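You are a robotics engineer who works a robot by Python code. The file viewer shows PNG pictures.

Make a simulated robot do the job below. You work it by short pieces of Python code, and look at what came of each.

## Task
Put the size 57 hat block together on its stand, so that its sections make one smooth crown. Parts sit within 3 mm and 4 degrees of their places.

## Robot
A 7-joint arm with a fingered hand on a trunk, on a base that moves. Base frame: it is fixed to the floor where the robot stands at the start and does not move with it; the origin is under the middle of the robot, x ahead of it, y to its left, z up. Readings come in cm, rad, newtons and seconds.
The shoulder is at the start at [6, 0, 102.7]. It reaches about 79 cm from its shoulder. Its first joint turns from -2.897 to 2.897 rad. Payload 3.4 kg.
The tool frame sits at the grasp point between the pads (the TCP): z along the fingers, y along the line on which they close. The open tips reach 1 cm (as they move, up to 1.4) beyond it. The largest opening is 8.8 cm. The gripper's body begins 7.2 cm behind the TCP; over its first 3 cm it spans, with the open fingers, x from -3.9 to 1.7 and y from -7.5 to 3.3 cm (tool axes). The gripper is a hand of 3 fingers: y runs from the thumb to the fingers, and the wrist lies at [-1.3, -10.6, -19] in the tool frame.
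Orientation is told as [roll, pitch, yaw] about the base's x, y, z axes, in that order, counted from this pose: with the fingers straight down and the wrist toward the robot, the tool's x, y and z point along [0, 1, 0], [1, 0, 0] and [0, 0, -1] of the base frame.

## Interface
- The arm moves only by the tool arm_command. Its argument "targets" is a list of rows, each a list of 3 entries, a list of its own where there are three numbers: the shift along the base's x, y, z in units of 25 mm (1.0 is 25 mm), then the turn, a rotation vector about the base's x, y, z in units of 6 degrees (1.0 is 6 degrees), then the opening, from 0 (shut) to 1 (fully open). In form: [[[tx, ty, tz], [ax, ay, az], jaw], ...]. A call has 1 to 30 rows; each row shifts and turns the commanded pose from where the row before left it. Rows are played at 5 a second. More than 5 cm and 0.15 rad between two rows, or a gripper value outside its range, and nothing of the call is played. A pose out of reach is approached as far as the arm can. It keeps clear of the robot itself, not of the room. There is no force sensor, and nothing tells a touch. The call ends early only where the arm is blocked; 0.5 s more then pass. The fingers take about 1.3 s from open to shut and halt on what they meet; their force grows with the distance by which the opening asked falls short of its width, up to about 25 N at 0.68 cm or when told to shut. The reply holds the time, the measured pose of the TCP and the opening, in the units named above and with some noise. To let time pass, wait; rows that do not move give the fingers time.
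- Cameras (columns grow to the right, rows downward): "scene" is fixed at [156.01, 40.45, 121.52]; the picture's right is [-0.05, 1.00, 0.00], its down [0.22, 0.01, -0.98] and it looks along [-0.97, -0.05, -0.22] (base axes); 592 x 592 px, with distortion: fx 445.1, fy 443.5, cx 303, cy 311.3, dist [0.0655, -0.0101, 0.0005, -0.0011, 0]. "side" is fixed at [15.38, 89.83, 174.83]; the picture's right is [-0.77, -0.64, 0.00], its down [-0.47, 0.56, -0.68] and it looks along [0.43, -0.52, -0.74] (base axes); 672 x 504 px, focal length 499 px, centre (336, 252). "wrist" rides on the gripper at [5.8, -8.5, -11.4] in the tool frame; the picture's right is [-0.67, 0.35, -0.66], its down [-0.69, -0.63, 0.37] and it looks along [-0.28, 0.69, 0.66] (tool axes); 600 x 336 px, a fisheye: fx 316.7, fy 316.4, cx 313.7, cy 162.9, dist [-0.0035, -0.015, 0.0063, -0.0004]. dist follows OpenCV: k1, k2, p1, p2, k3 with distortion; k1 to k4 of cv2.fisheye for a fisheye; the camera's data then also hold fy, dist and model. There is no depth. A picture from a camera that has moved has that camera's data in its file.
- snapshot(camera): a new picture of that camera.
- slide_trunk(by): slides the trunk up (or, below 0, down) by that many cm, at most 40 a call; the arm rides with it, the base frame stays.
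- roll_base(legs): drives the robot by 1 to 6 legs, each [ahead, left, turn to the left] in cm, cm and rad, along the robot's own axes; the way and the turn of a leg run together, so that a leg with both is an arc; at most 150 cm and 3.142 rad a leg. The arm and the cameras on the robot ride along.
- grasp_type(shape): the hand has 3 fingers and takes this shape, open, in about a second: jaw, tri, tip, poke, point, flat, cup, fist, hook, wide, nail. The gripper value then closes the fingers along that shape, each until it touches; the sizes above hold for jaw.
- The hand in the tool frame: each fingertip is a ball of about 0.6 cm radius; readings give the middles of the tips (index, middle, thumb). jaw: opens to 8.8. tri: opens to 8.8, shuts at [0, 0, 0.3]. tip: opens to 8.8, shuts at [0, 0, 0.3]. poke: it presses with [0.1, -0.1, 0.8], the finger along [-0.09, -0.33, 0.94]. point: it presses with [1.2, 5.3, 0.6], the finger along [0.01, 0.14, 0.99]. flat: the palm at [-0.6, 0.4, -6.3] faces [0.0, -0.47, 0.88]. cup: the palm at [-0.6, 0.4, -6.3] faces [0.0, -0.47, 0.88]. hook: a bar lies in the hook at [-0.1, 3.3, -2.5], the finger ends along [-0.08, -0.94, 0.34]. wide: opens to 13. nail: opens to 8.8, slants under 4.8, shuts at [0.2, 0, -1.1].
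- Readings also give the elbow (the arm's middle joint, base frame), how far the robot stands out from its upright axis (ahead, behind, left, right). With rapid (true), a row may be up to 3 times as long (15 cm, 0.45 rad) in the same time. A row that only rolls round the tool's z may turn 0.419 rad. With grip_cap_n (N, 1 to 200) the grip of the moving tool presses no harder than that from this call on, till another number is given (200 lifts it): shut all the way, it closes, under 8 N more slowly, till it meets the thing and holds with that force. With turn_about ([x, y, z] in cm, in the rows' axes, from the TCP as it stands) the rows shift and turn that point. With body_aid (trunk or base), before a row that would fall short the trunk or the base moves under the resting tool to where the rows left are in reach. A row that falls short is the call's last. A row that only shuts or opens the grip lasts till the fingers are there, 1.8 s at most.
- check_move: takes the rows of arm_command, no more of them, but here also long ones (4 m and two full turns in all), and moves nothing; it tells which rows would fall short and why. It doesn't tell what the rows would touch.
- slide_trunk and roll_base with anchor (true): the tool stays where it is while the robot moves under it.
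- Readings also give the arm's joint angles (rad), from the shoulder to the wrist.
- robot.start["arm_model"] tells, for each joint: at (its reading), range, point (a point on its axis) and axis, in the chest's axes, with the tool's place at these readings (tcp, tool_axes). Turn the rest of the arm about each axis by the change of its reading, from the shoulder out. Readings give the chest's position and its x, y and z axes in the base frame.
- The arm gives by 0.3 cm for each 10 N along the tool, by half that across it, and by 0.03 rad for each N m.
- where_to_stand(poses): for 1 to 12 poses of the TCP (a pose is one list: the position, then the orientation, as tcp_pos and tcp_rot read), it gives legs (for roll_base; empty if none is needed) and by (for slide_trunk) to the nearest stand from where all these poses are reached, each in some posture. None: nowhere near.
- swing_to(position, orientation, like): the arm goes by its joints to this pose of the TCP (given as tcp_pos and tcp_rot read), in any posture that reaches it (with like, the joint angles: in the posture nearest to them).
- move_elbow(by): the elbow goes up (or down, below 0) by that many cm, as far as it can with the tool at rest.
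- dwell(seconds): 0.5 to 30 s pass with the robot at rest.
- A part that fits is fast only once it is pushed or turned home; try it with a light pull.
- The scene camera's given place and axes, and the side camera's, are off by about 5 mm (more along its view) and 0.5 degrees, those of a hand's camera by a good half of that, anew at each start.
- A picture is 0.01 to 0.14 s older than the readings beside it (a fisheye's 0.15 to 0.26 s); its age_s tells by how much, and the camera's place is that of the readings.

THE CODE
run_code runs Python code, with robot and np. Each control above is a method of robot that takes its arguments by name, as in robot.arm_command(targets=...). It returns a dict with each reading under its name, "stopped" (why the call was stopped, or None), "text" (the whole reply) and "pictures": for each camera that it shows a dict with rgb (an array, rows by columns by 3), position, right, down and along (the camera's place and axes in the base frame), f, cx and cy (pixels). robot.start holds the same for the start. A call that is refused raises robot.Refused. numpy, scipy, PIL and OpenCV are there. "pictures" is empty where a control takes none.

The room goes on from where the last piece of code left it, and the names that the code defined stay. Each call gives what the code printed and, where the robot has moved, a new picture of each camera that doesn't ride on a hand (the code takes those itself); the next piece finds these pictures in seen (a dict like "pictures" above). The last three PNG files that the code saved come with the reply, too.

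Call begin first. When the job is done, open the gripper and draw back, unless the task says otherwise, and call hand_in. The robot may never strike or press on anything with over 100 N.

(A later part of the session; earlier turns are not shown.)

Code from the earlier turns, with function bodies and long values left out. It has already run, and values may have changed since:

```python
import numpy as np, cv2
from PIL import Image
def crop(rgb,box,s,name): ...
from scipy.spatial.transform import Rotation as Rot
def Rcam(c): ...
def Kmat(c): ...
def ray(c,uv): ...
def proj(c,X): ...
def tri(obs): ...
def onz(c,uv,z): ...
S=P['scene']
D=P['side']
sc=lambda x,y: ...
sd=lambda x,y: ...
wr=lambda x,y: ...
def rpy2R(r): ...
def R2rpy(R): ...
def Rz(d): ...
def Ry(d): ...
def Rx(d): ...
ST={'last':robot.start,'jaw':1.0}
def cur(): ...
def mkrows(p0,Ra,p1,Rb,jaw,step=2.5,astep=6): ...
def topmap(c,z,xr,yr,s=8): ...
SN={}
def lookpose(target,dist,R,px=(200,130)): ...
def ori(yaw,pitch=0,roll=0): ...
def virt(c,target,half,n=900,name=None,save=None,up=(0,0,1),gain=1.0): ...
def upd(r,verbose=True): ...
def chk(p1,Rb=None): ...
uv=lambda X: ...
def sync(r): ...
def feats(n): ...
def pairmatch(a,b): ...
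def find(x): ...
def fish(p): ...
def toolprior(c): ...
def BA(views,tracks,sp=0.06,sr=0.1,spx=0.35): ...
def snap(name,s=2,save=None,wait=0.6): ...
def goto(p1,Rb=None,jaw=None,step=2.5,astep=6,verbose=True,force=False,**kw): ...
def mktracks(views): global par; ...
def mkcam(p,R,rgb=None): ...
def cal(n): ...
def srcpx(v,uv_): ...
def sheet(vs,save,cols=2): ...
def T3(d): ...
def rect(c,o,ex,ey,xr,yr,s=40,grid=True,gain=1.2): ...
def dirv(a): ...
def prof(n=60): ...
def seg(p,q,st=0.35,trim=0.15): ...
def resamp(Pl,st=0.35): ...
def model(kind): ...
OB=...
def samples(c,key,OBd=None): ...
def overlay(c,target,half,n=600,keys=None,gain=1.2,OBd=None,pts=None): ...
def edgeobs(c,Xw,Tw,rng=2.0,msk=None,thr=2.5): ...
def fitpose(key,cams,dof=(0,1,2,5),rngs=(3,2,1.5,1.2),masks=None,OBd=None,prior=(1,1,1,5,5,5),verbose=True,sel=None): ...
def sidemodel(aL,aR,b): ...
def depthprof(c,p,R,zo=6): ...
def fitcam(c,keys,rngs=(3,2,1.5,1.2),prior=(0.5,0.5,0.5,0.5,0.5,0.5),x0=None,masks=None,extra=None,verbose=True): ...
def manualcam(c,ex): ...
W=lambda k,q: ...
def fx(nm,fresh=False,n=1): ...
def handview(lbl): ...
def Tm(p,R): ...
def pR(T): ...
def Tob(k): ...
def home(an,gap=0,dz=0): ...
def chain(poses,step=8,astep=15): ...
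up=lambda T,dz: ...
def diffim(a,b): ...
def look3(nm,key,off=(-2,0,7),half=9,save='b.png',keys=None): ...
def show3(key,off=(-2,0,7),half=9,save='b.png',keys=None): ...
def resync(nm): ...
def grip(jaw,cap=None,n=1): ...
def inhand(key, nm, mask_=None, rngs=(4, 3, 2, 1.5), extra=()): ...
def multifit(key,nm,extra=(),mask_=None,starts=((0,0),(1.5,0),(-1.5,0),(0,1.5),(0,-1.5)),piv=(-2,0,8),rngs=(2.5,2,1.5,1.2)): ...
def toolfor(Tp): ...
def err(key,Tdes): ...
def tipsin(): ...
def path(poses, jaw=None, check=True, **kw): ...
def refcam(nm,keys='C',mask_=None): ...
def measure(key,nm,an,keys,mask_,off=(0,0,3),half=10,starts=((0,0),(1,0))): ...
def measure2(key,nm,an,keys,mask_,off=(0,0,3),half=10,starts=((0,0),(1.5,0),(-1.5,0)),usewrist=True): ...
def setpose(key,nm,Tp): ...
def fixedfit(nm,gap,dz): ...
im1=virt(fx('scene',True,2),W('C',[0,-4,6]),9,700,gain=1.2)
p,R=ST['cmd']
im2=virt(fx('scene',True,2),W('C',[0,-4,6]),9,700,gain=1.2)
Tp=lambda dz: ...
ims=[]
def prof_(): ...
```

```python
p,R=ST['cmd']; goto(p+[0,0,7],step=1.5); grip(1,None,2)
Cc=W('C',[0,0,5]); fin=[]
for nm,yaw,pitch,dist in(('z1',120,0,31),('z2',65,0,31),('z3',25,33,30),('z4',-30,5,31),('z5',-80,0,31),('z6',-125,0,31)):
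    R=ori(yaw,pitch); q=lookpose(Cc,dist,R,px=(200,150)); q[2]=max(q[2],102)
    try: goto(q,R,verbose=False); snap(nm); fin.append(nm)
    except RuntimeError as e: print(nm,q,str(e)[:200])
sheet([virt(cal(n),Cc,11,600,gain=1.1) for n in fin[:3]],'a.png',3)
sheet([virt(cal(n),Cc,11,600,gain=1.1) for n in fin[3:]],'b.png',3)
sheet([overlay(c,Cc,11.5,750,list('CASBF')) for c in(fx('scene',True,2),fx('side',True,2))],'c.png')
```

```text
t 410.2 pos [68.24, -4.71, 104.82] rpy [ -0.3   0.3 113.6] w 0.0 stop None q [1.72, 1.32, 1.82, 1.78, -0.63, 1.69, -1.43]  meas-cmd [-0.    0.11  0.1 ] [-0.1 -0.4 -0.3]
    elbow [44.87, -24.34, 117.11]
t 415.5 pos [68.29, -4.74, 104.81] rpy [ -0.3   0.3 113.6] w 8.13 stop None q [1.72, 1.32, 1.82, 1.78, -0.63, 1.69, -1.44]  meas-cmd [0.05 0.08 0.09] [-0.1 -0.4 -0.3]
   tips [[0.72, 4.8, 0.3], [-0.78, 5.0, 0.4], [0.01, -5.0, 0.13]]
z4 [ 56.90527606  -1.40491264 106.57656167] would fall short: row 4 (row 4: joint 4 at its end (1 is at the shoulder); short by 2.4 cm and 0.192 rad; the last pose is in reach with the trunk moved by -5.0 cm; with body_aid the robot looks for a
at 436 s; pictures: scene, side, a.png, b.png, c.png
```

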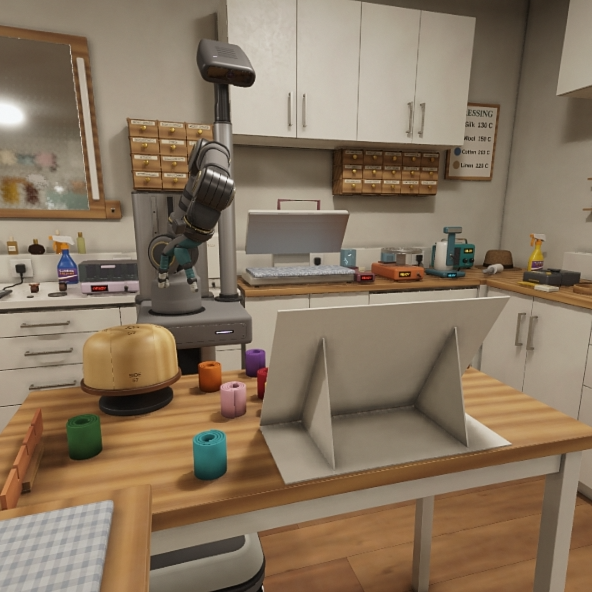

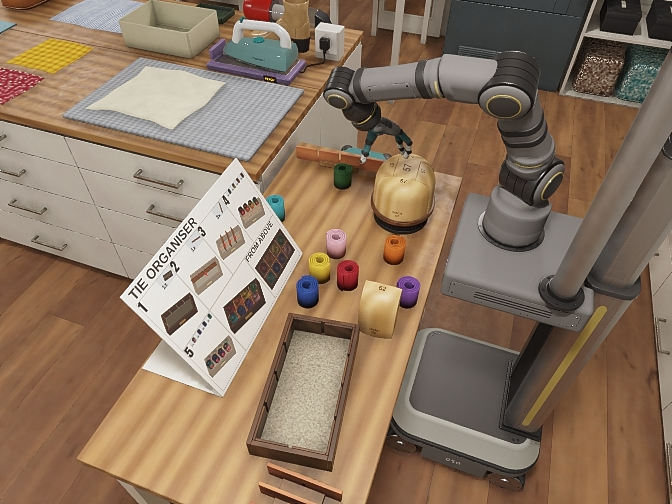

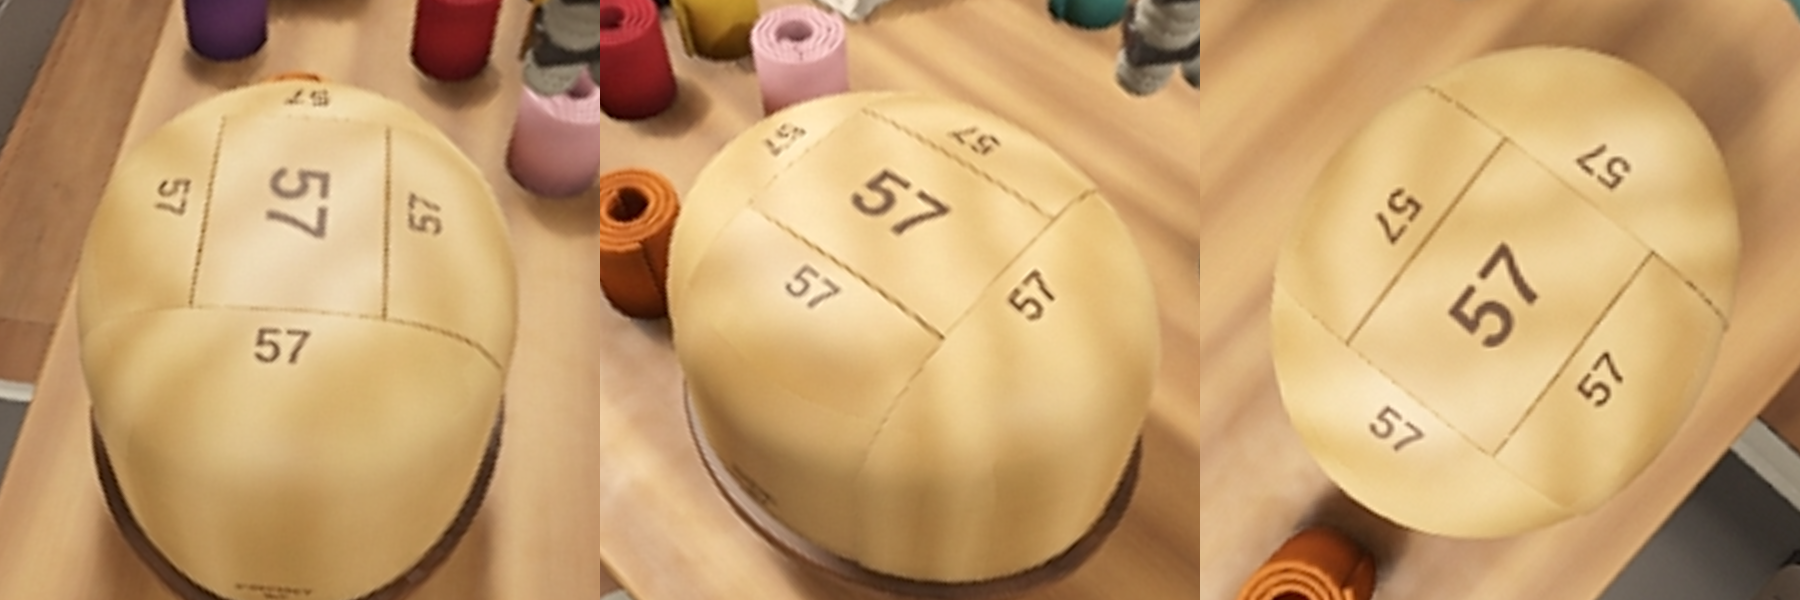

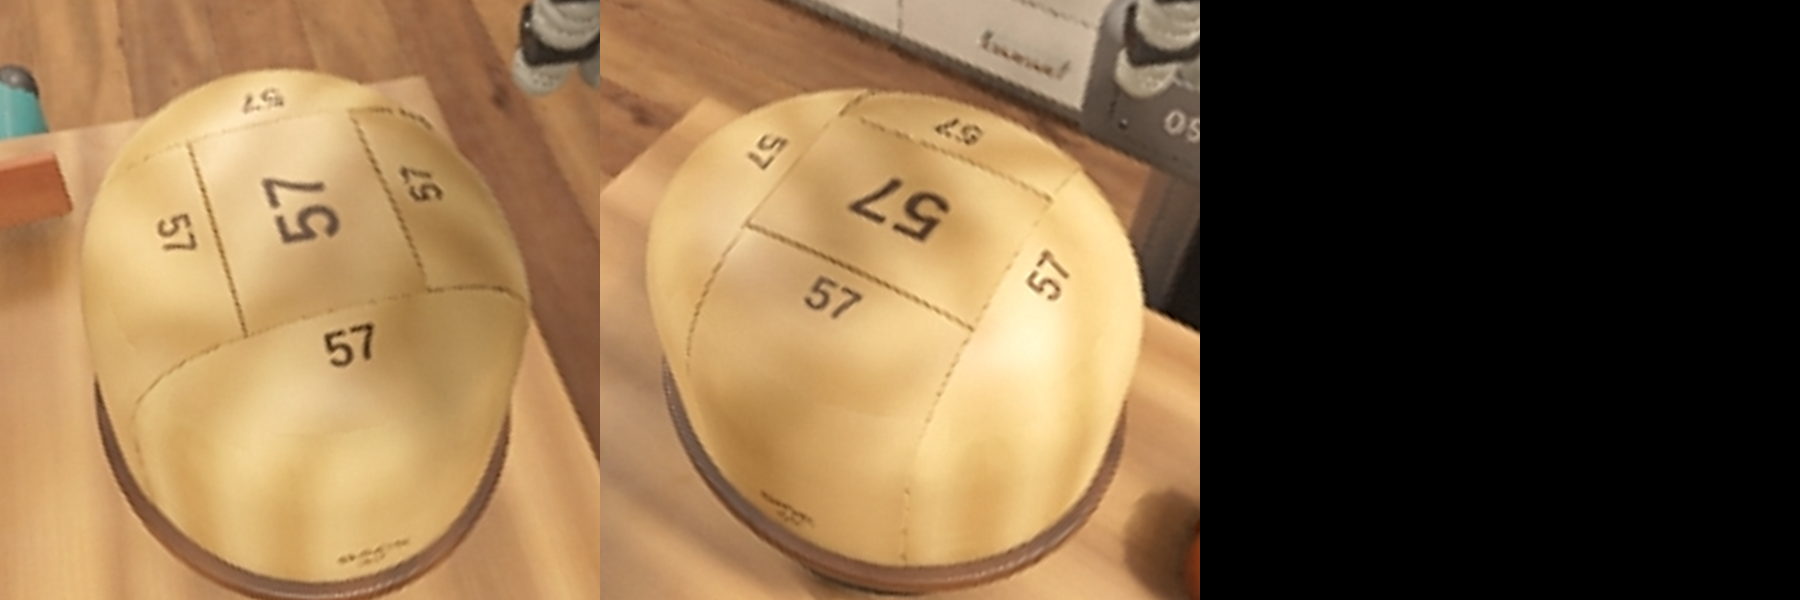

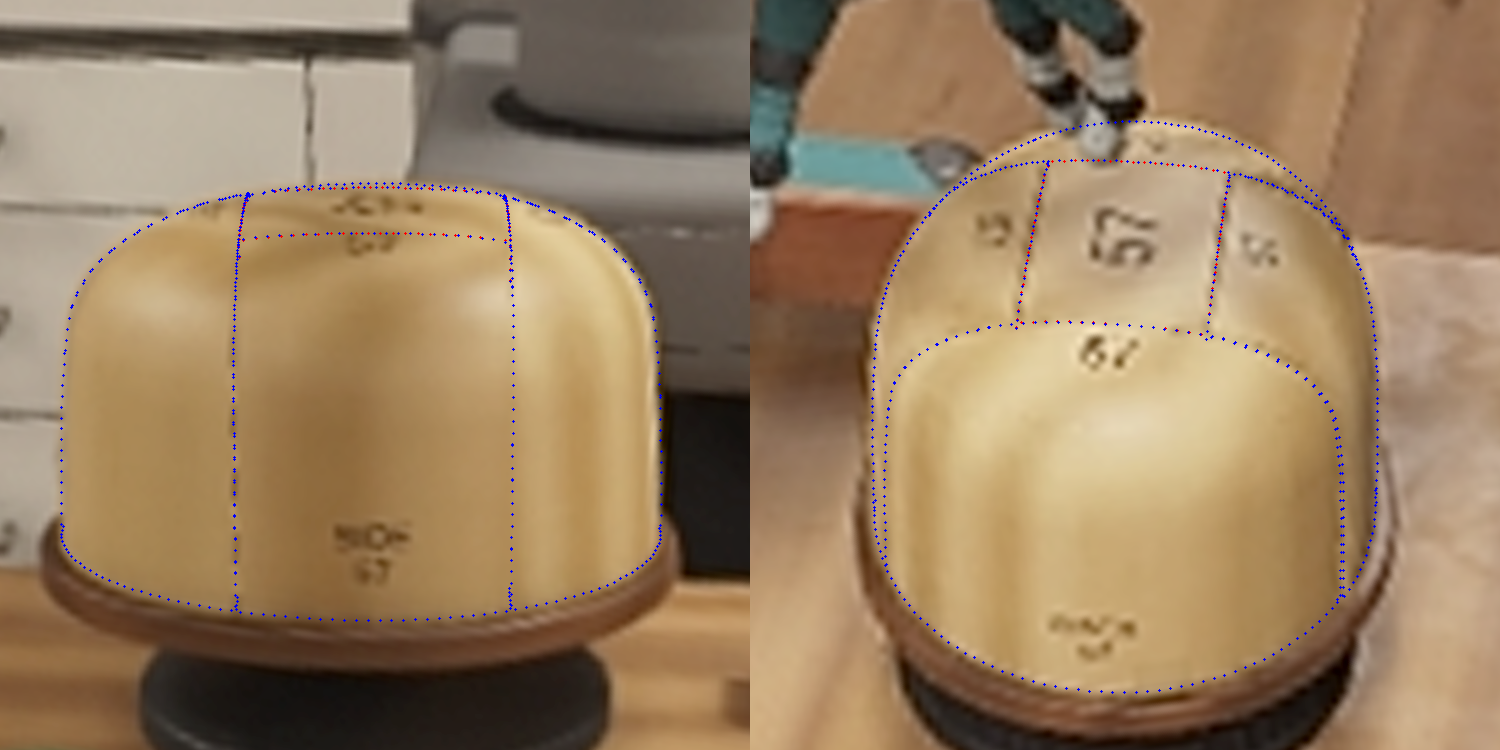

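```python
for nm,yaw,pitch in(('z7',-60,36),('z8',90,36)):
    R=ori(yaw,pitch); q=lookpose(Cc,30,R,px=(200,150))
    try: goto(q,R,verbose=False); snap(nm); print(nm,cal(nm)['position'].round(1))
    except RuntimeError as e: print(nm,q,str(e)[:200])
Rc=OB['C'][2]; ims=[]
for n in('z3','z7','z8'):
    if n in SN: ims.append(rect(cal(n),W('C',[0,0,6.8]),-Rc[:,1],Rc[:,0],(-10.5,11),(-9,9),42,grid=False,gain=1.0))
sheet(ims[:2],'a.png',2)
Image.fromarray(ims[-1]).save('b.png')
cz=[cal(n) for n in fin+['z7','z8'] if n in SN]
for k,an in(('A',0),('S',180),('B',90),('F',270)):
    OBt={kk:list(v) for kk,v in OB.items()}; fitpose(k,cz,dof=range(6),OBd=OBt,rngs=(2,1.5,1.2),verbose=False)
    d2=np.linalg.inv(home(an))@Tm(*OBt[k][1:]); print(k,'centre off',((d2@[-2,0,5,1])[:3]-[-2,0,5]).round(2),'rot',np.degrees(Rot.from_matrix(d2[:3,:3]).as_rotvec()).round(1))
OBt={kk:list(v) for kk,v in OB.items()}; fitpose('C',cz,OBd=OBt)
```

```text
z7 [ 67.4  -0.9 122.1]
z8 [ 66.1   1.1 122.1]
A centre off [-0.04 -0.1   0.06] rot [-0.3  0.6  0.1]
S centre off [-0.14 -0.03  0.13] rot [-0.4  0.9 -0. ]
B centre off [-0.03 -0.05  0.03] rot [-0.3 -0.4  0.1]
F centre off [-0.03 -0.02  0.07] rot [1.  0.2 0. ]
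C [66.13 -0.11 86.35] rpy [ 0.    0.   23.83] n [79, 77, 84, 79, 79, 84, 84] med px 0.36 sd [0.   0.   0.01 0.07]
at 448 s; pictures: scene, side, a.png, b.png
```

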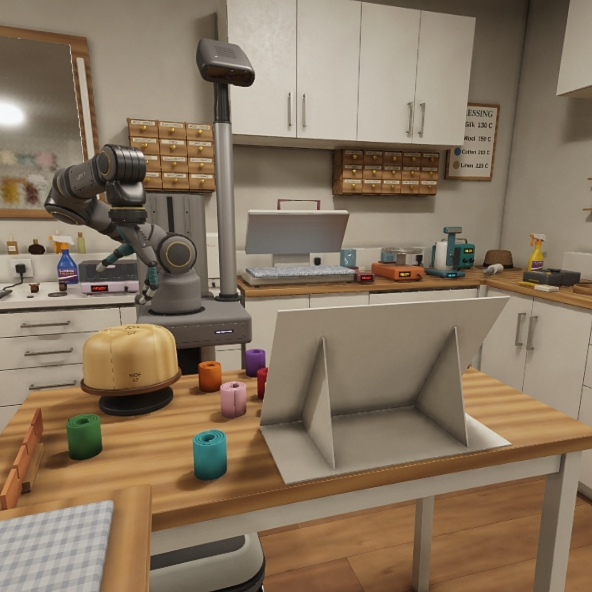

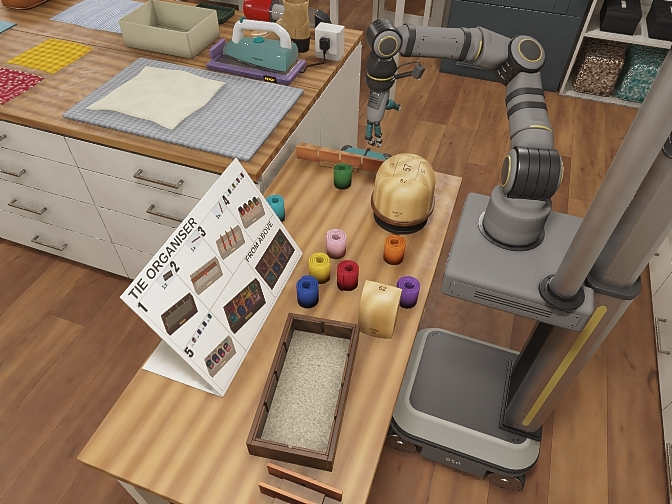

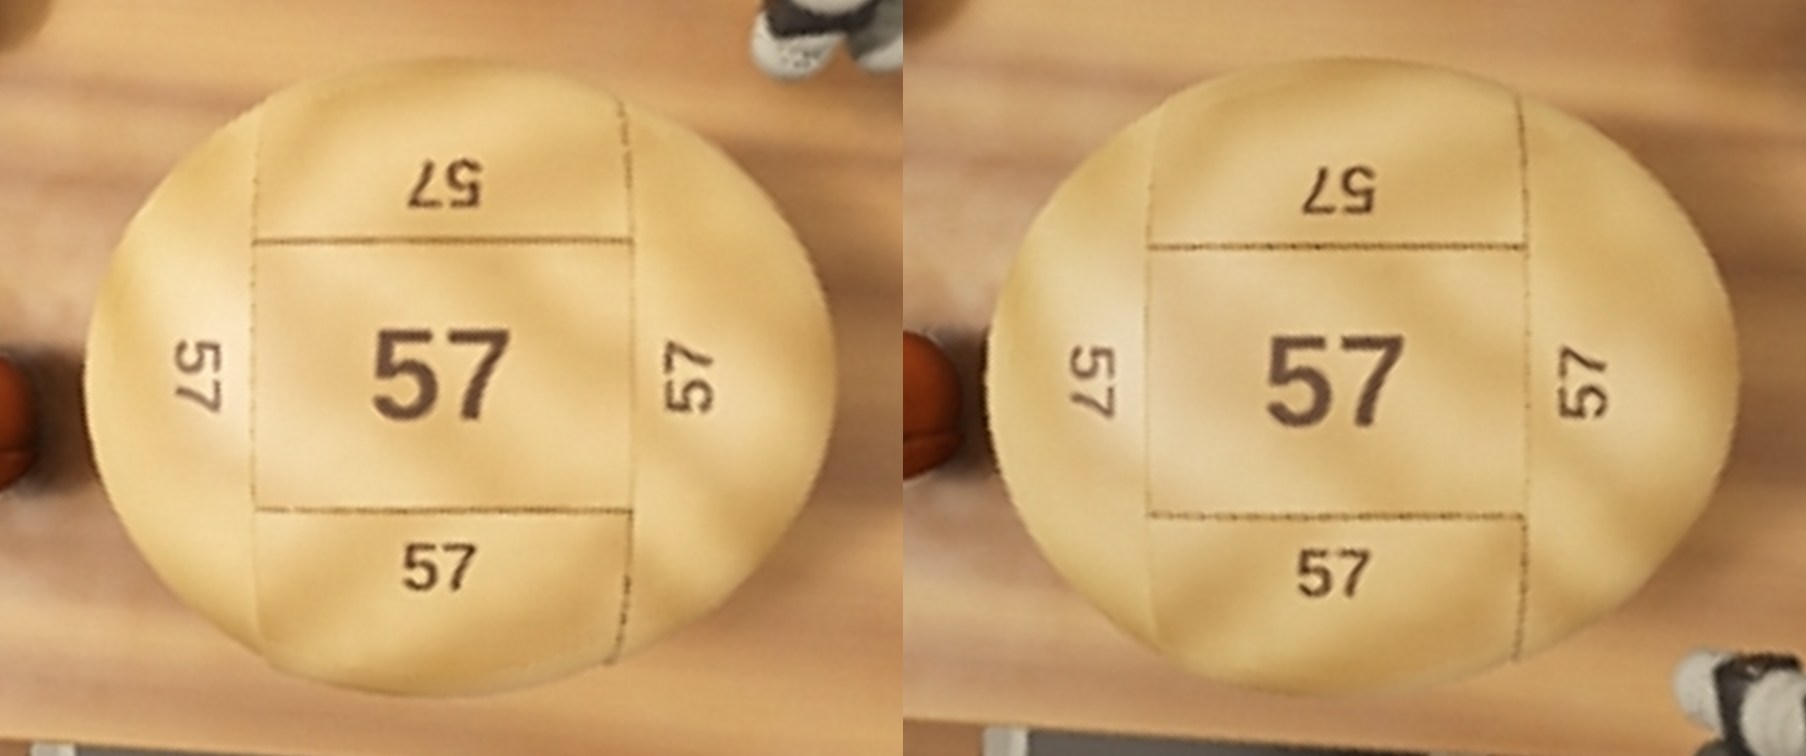

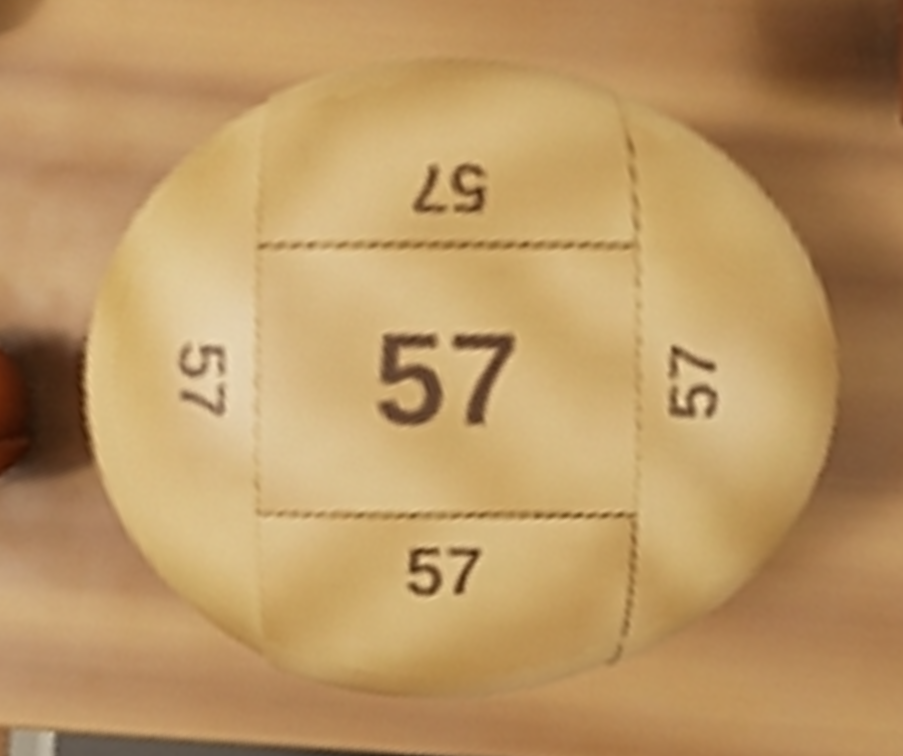

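```python
p,R=ST['cmd']; goto(p+[0,0,8]); goto([68,10,120],ori(30,10))
sync(robot.roll_base(legs=[[-22,0,0]]))
upd(robot.dwell(seconds=3))
cd=fx('side',True,2); cs_=fx('scene',True,2)
a=diffim(cd['rgb'],D['rgb']); b=diffim(cs_['rgb'],S['rgb'])
Image.fromarray(np.hstack([cv2.resize(a[100:504,60:480],None,fx=2,fy=2),cv2.resize(b[188:592,0:592],None,fx=2,fy=2)[:, :900]])).save('a.png')
sheet([overlay(c,Cc,11.5,700,list('CASBF')) for c in(cs_,cd)],'c.png')
```

```text
t 451.8 pos [72.09, 1.49, 115.2] rpy [-0.1 36.  89.9] w 8.13 stop None q [1.34, 0.86, 1.86, 1.56, -0.83, 1.79, -0.81]  meas-cmd [ 0.19  0.16 -0.01] [-0.  -0.1 -0. ]
    elbow [49.94, -14.31, 127.42]
t 454.6 pos [68.17, 10.09, 119.92] rpy [-0.3 10.3 29.9] w 8.13 stop None q [1.8, 0.69, 2.27, 1.82, -0.66, 1.34, 0.29]  meas-cmd [ 0.17  0.09 -0.08] [-0.4  0.1 -0.1]
    elbow [41.19, -14.73, 131.09]
t 456.6 pos [47.56, 2.9, 119.93] rpy [-0.2 10.4 30.3] w 8.13 stop None q [1.8, 0.7, 2.26, 1.82, -0.66, 1.34, 0.29]  meas-cmd [0. 0. 0.] [0. 0. 0.]
    elbow [20.41, -21.86, 131.18] [10.71, -9.53, 0.344] [-57.1, 1.9]
t 459.7 pos [47.63, 2.93, 119.9] rpy [-0.2 10.4 30.3] w 8.13 stop None q [1.8, 0.69, 2.26, 1.82, -0.66, 1.34, 0.29]  meas-cmd [ 0.07  0.03 -0.03] [0. 0. 0.]
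at 460 s; pictures: scene, side, a.png, c.png
```

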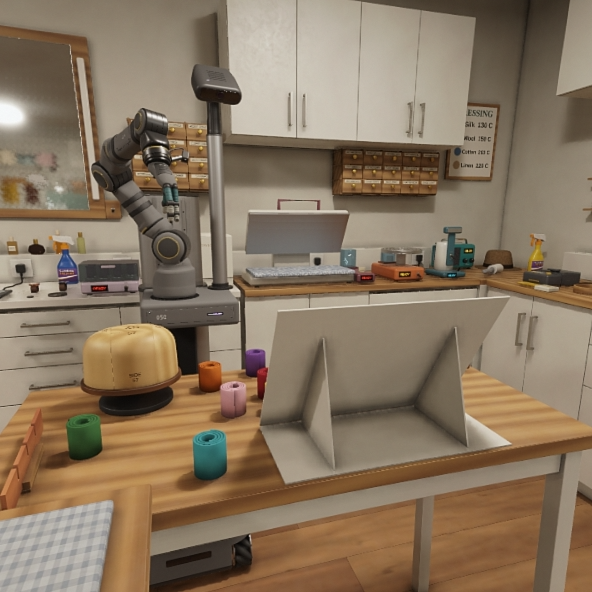

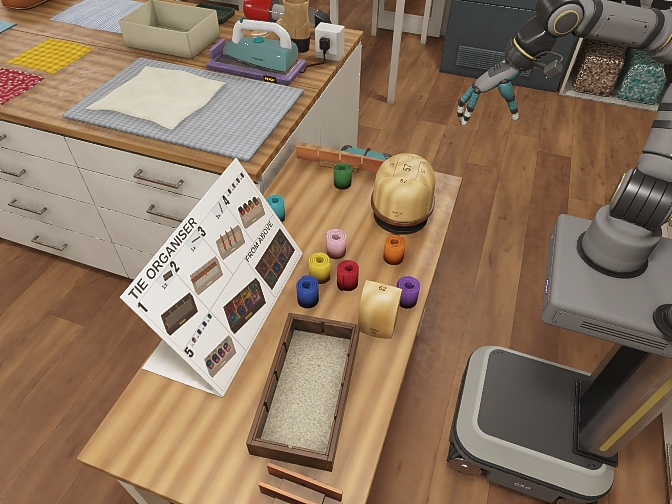

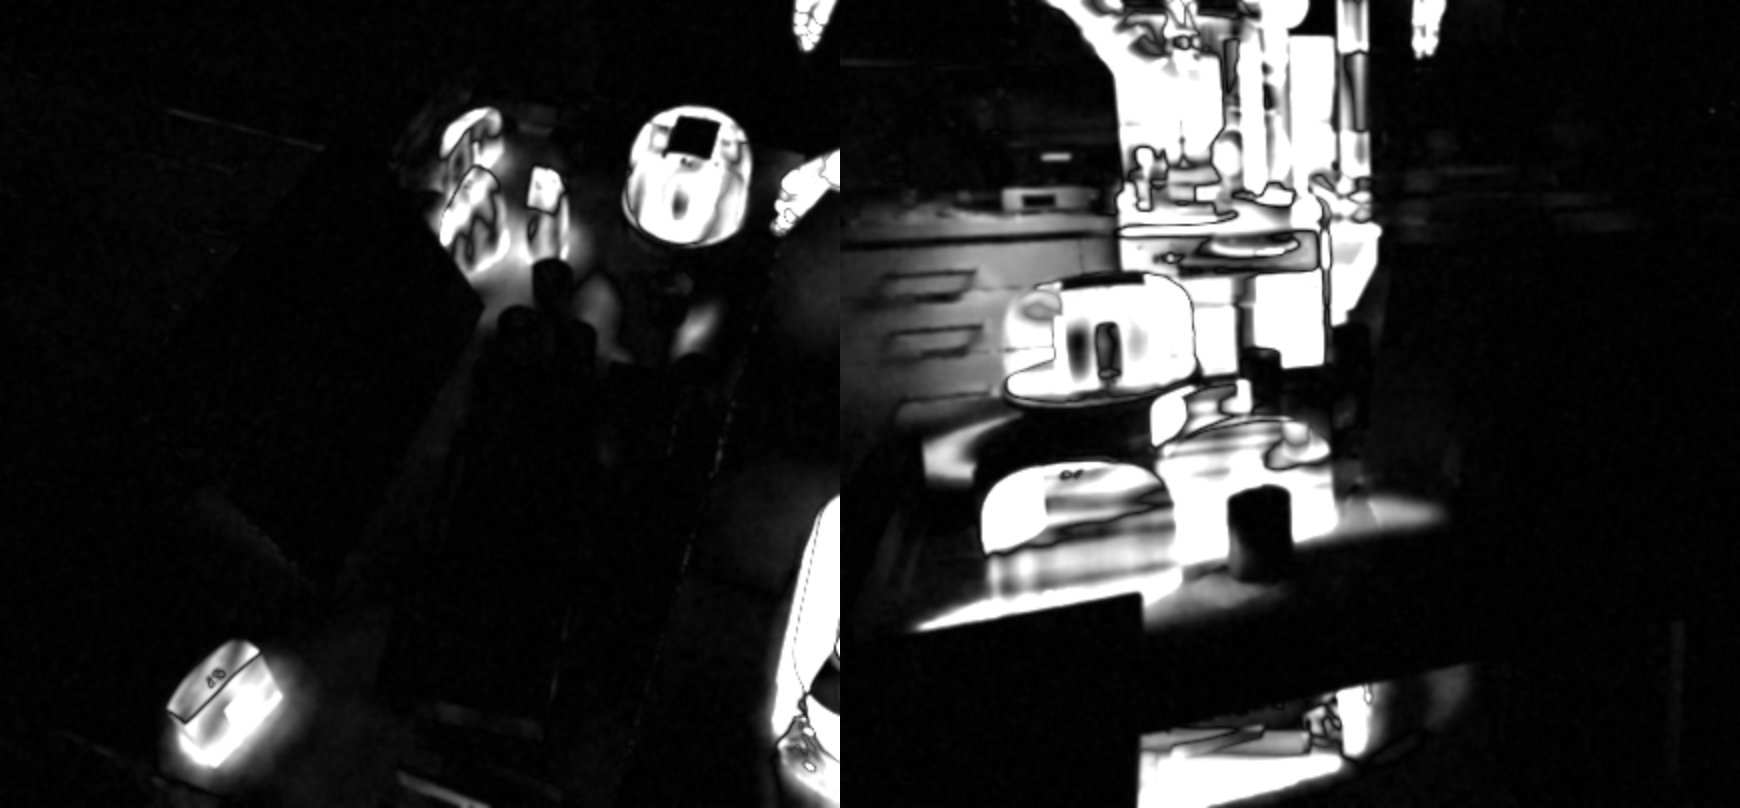

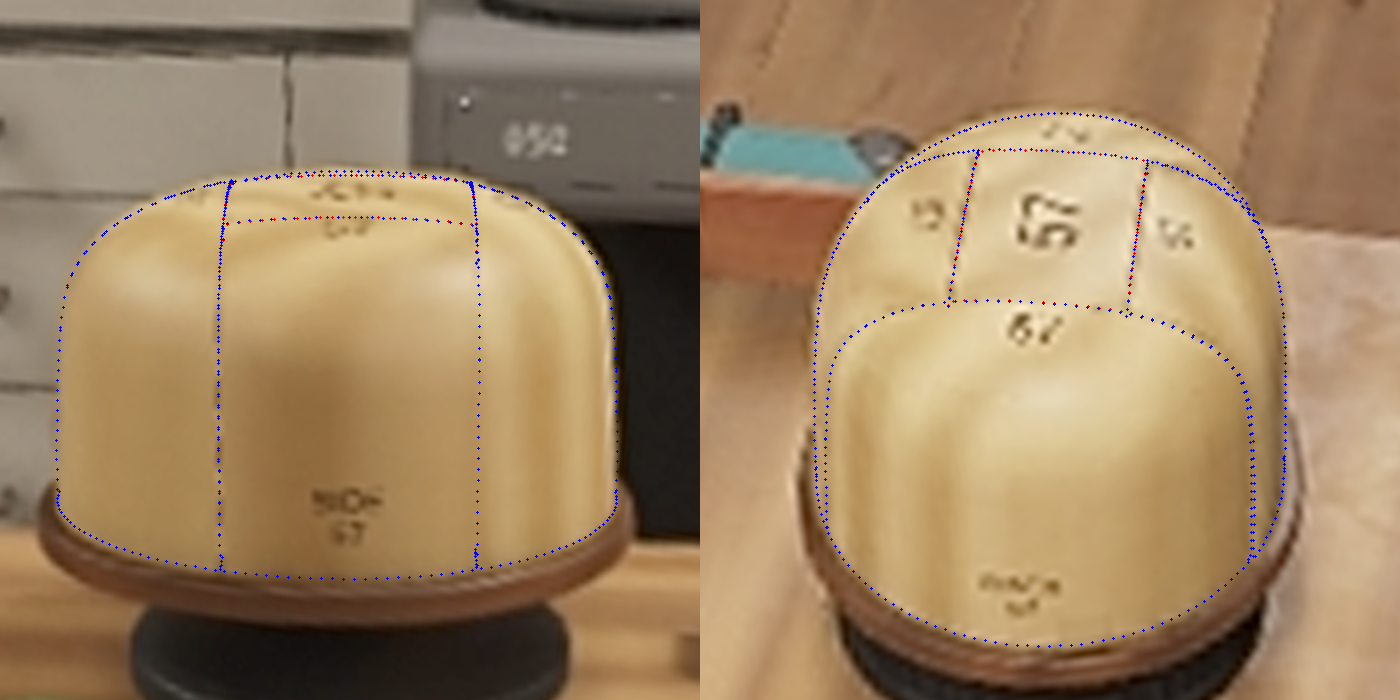

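Request:
hand_in()

```text
Handed in.
```

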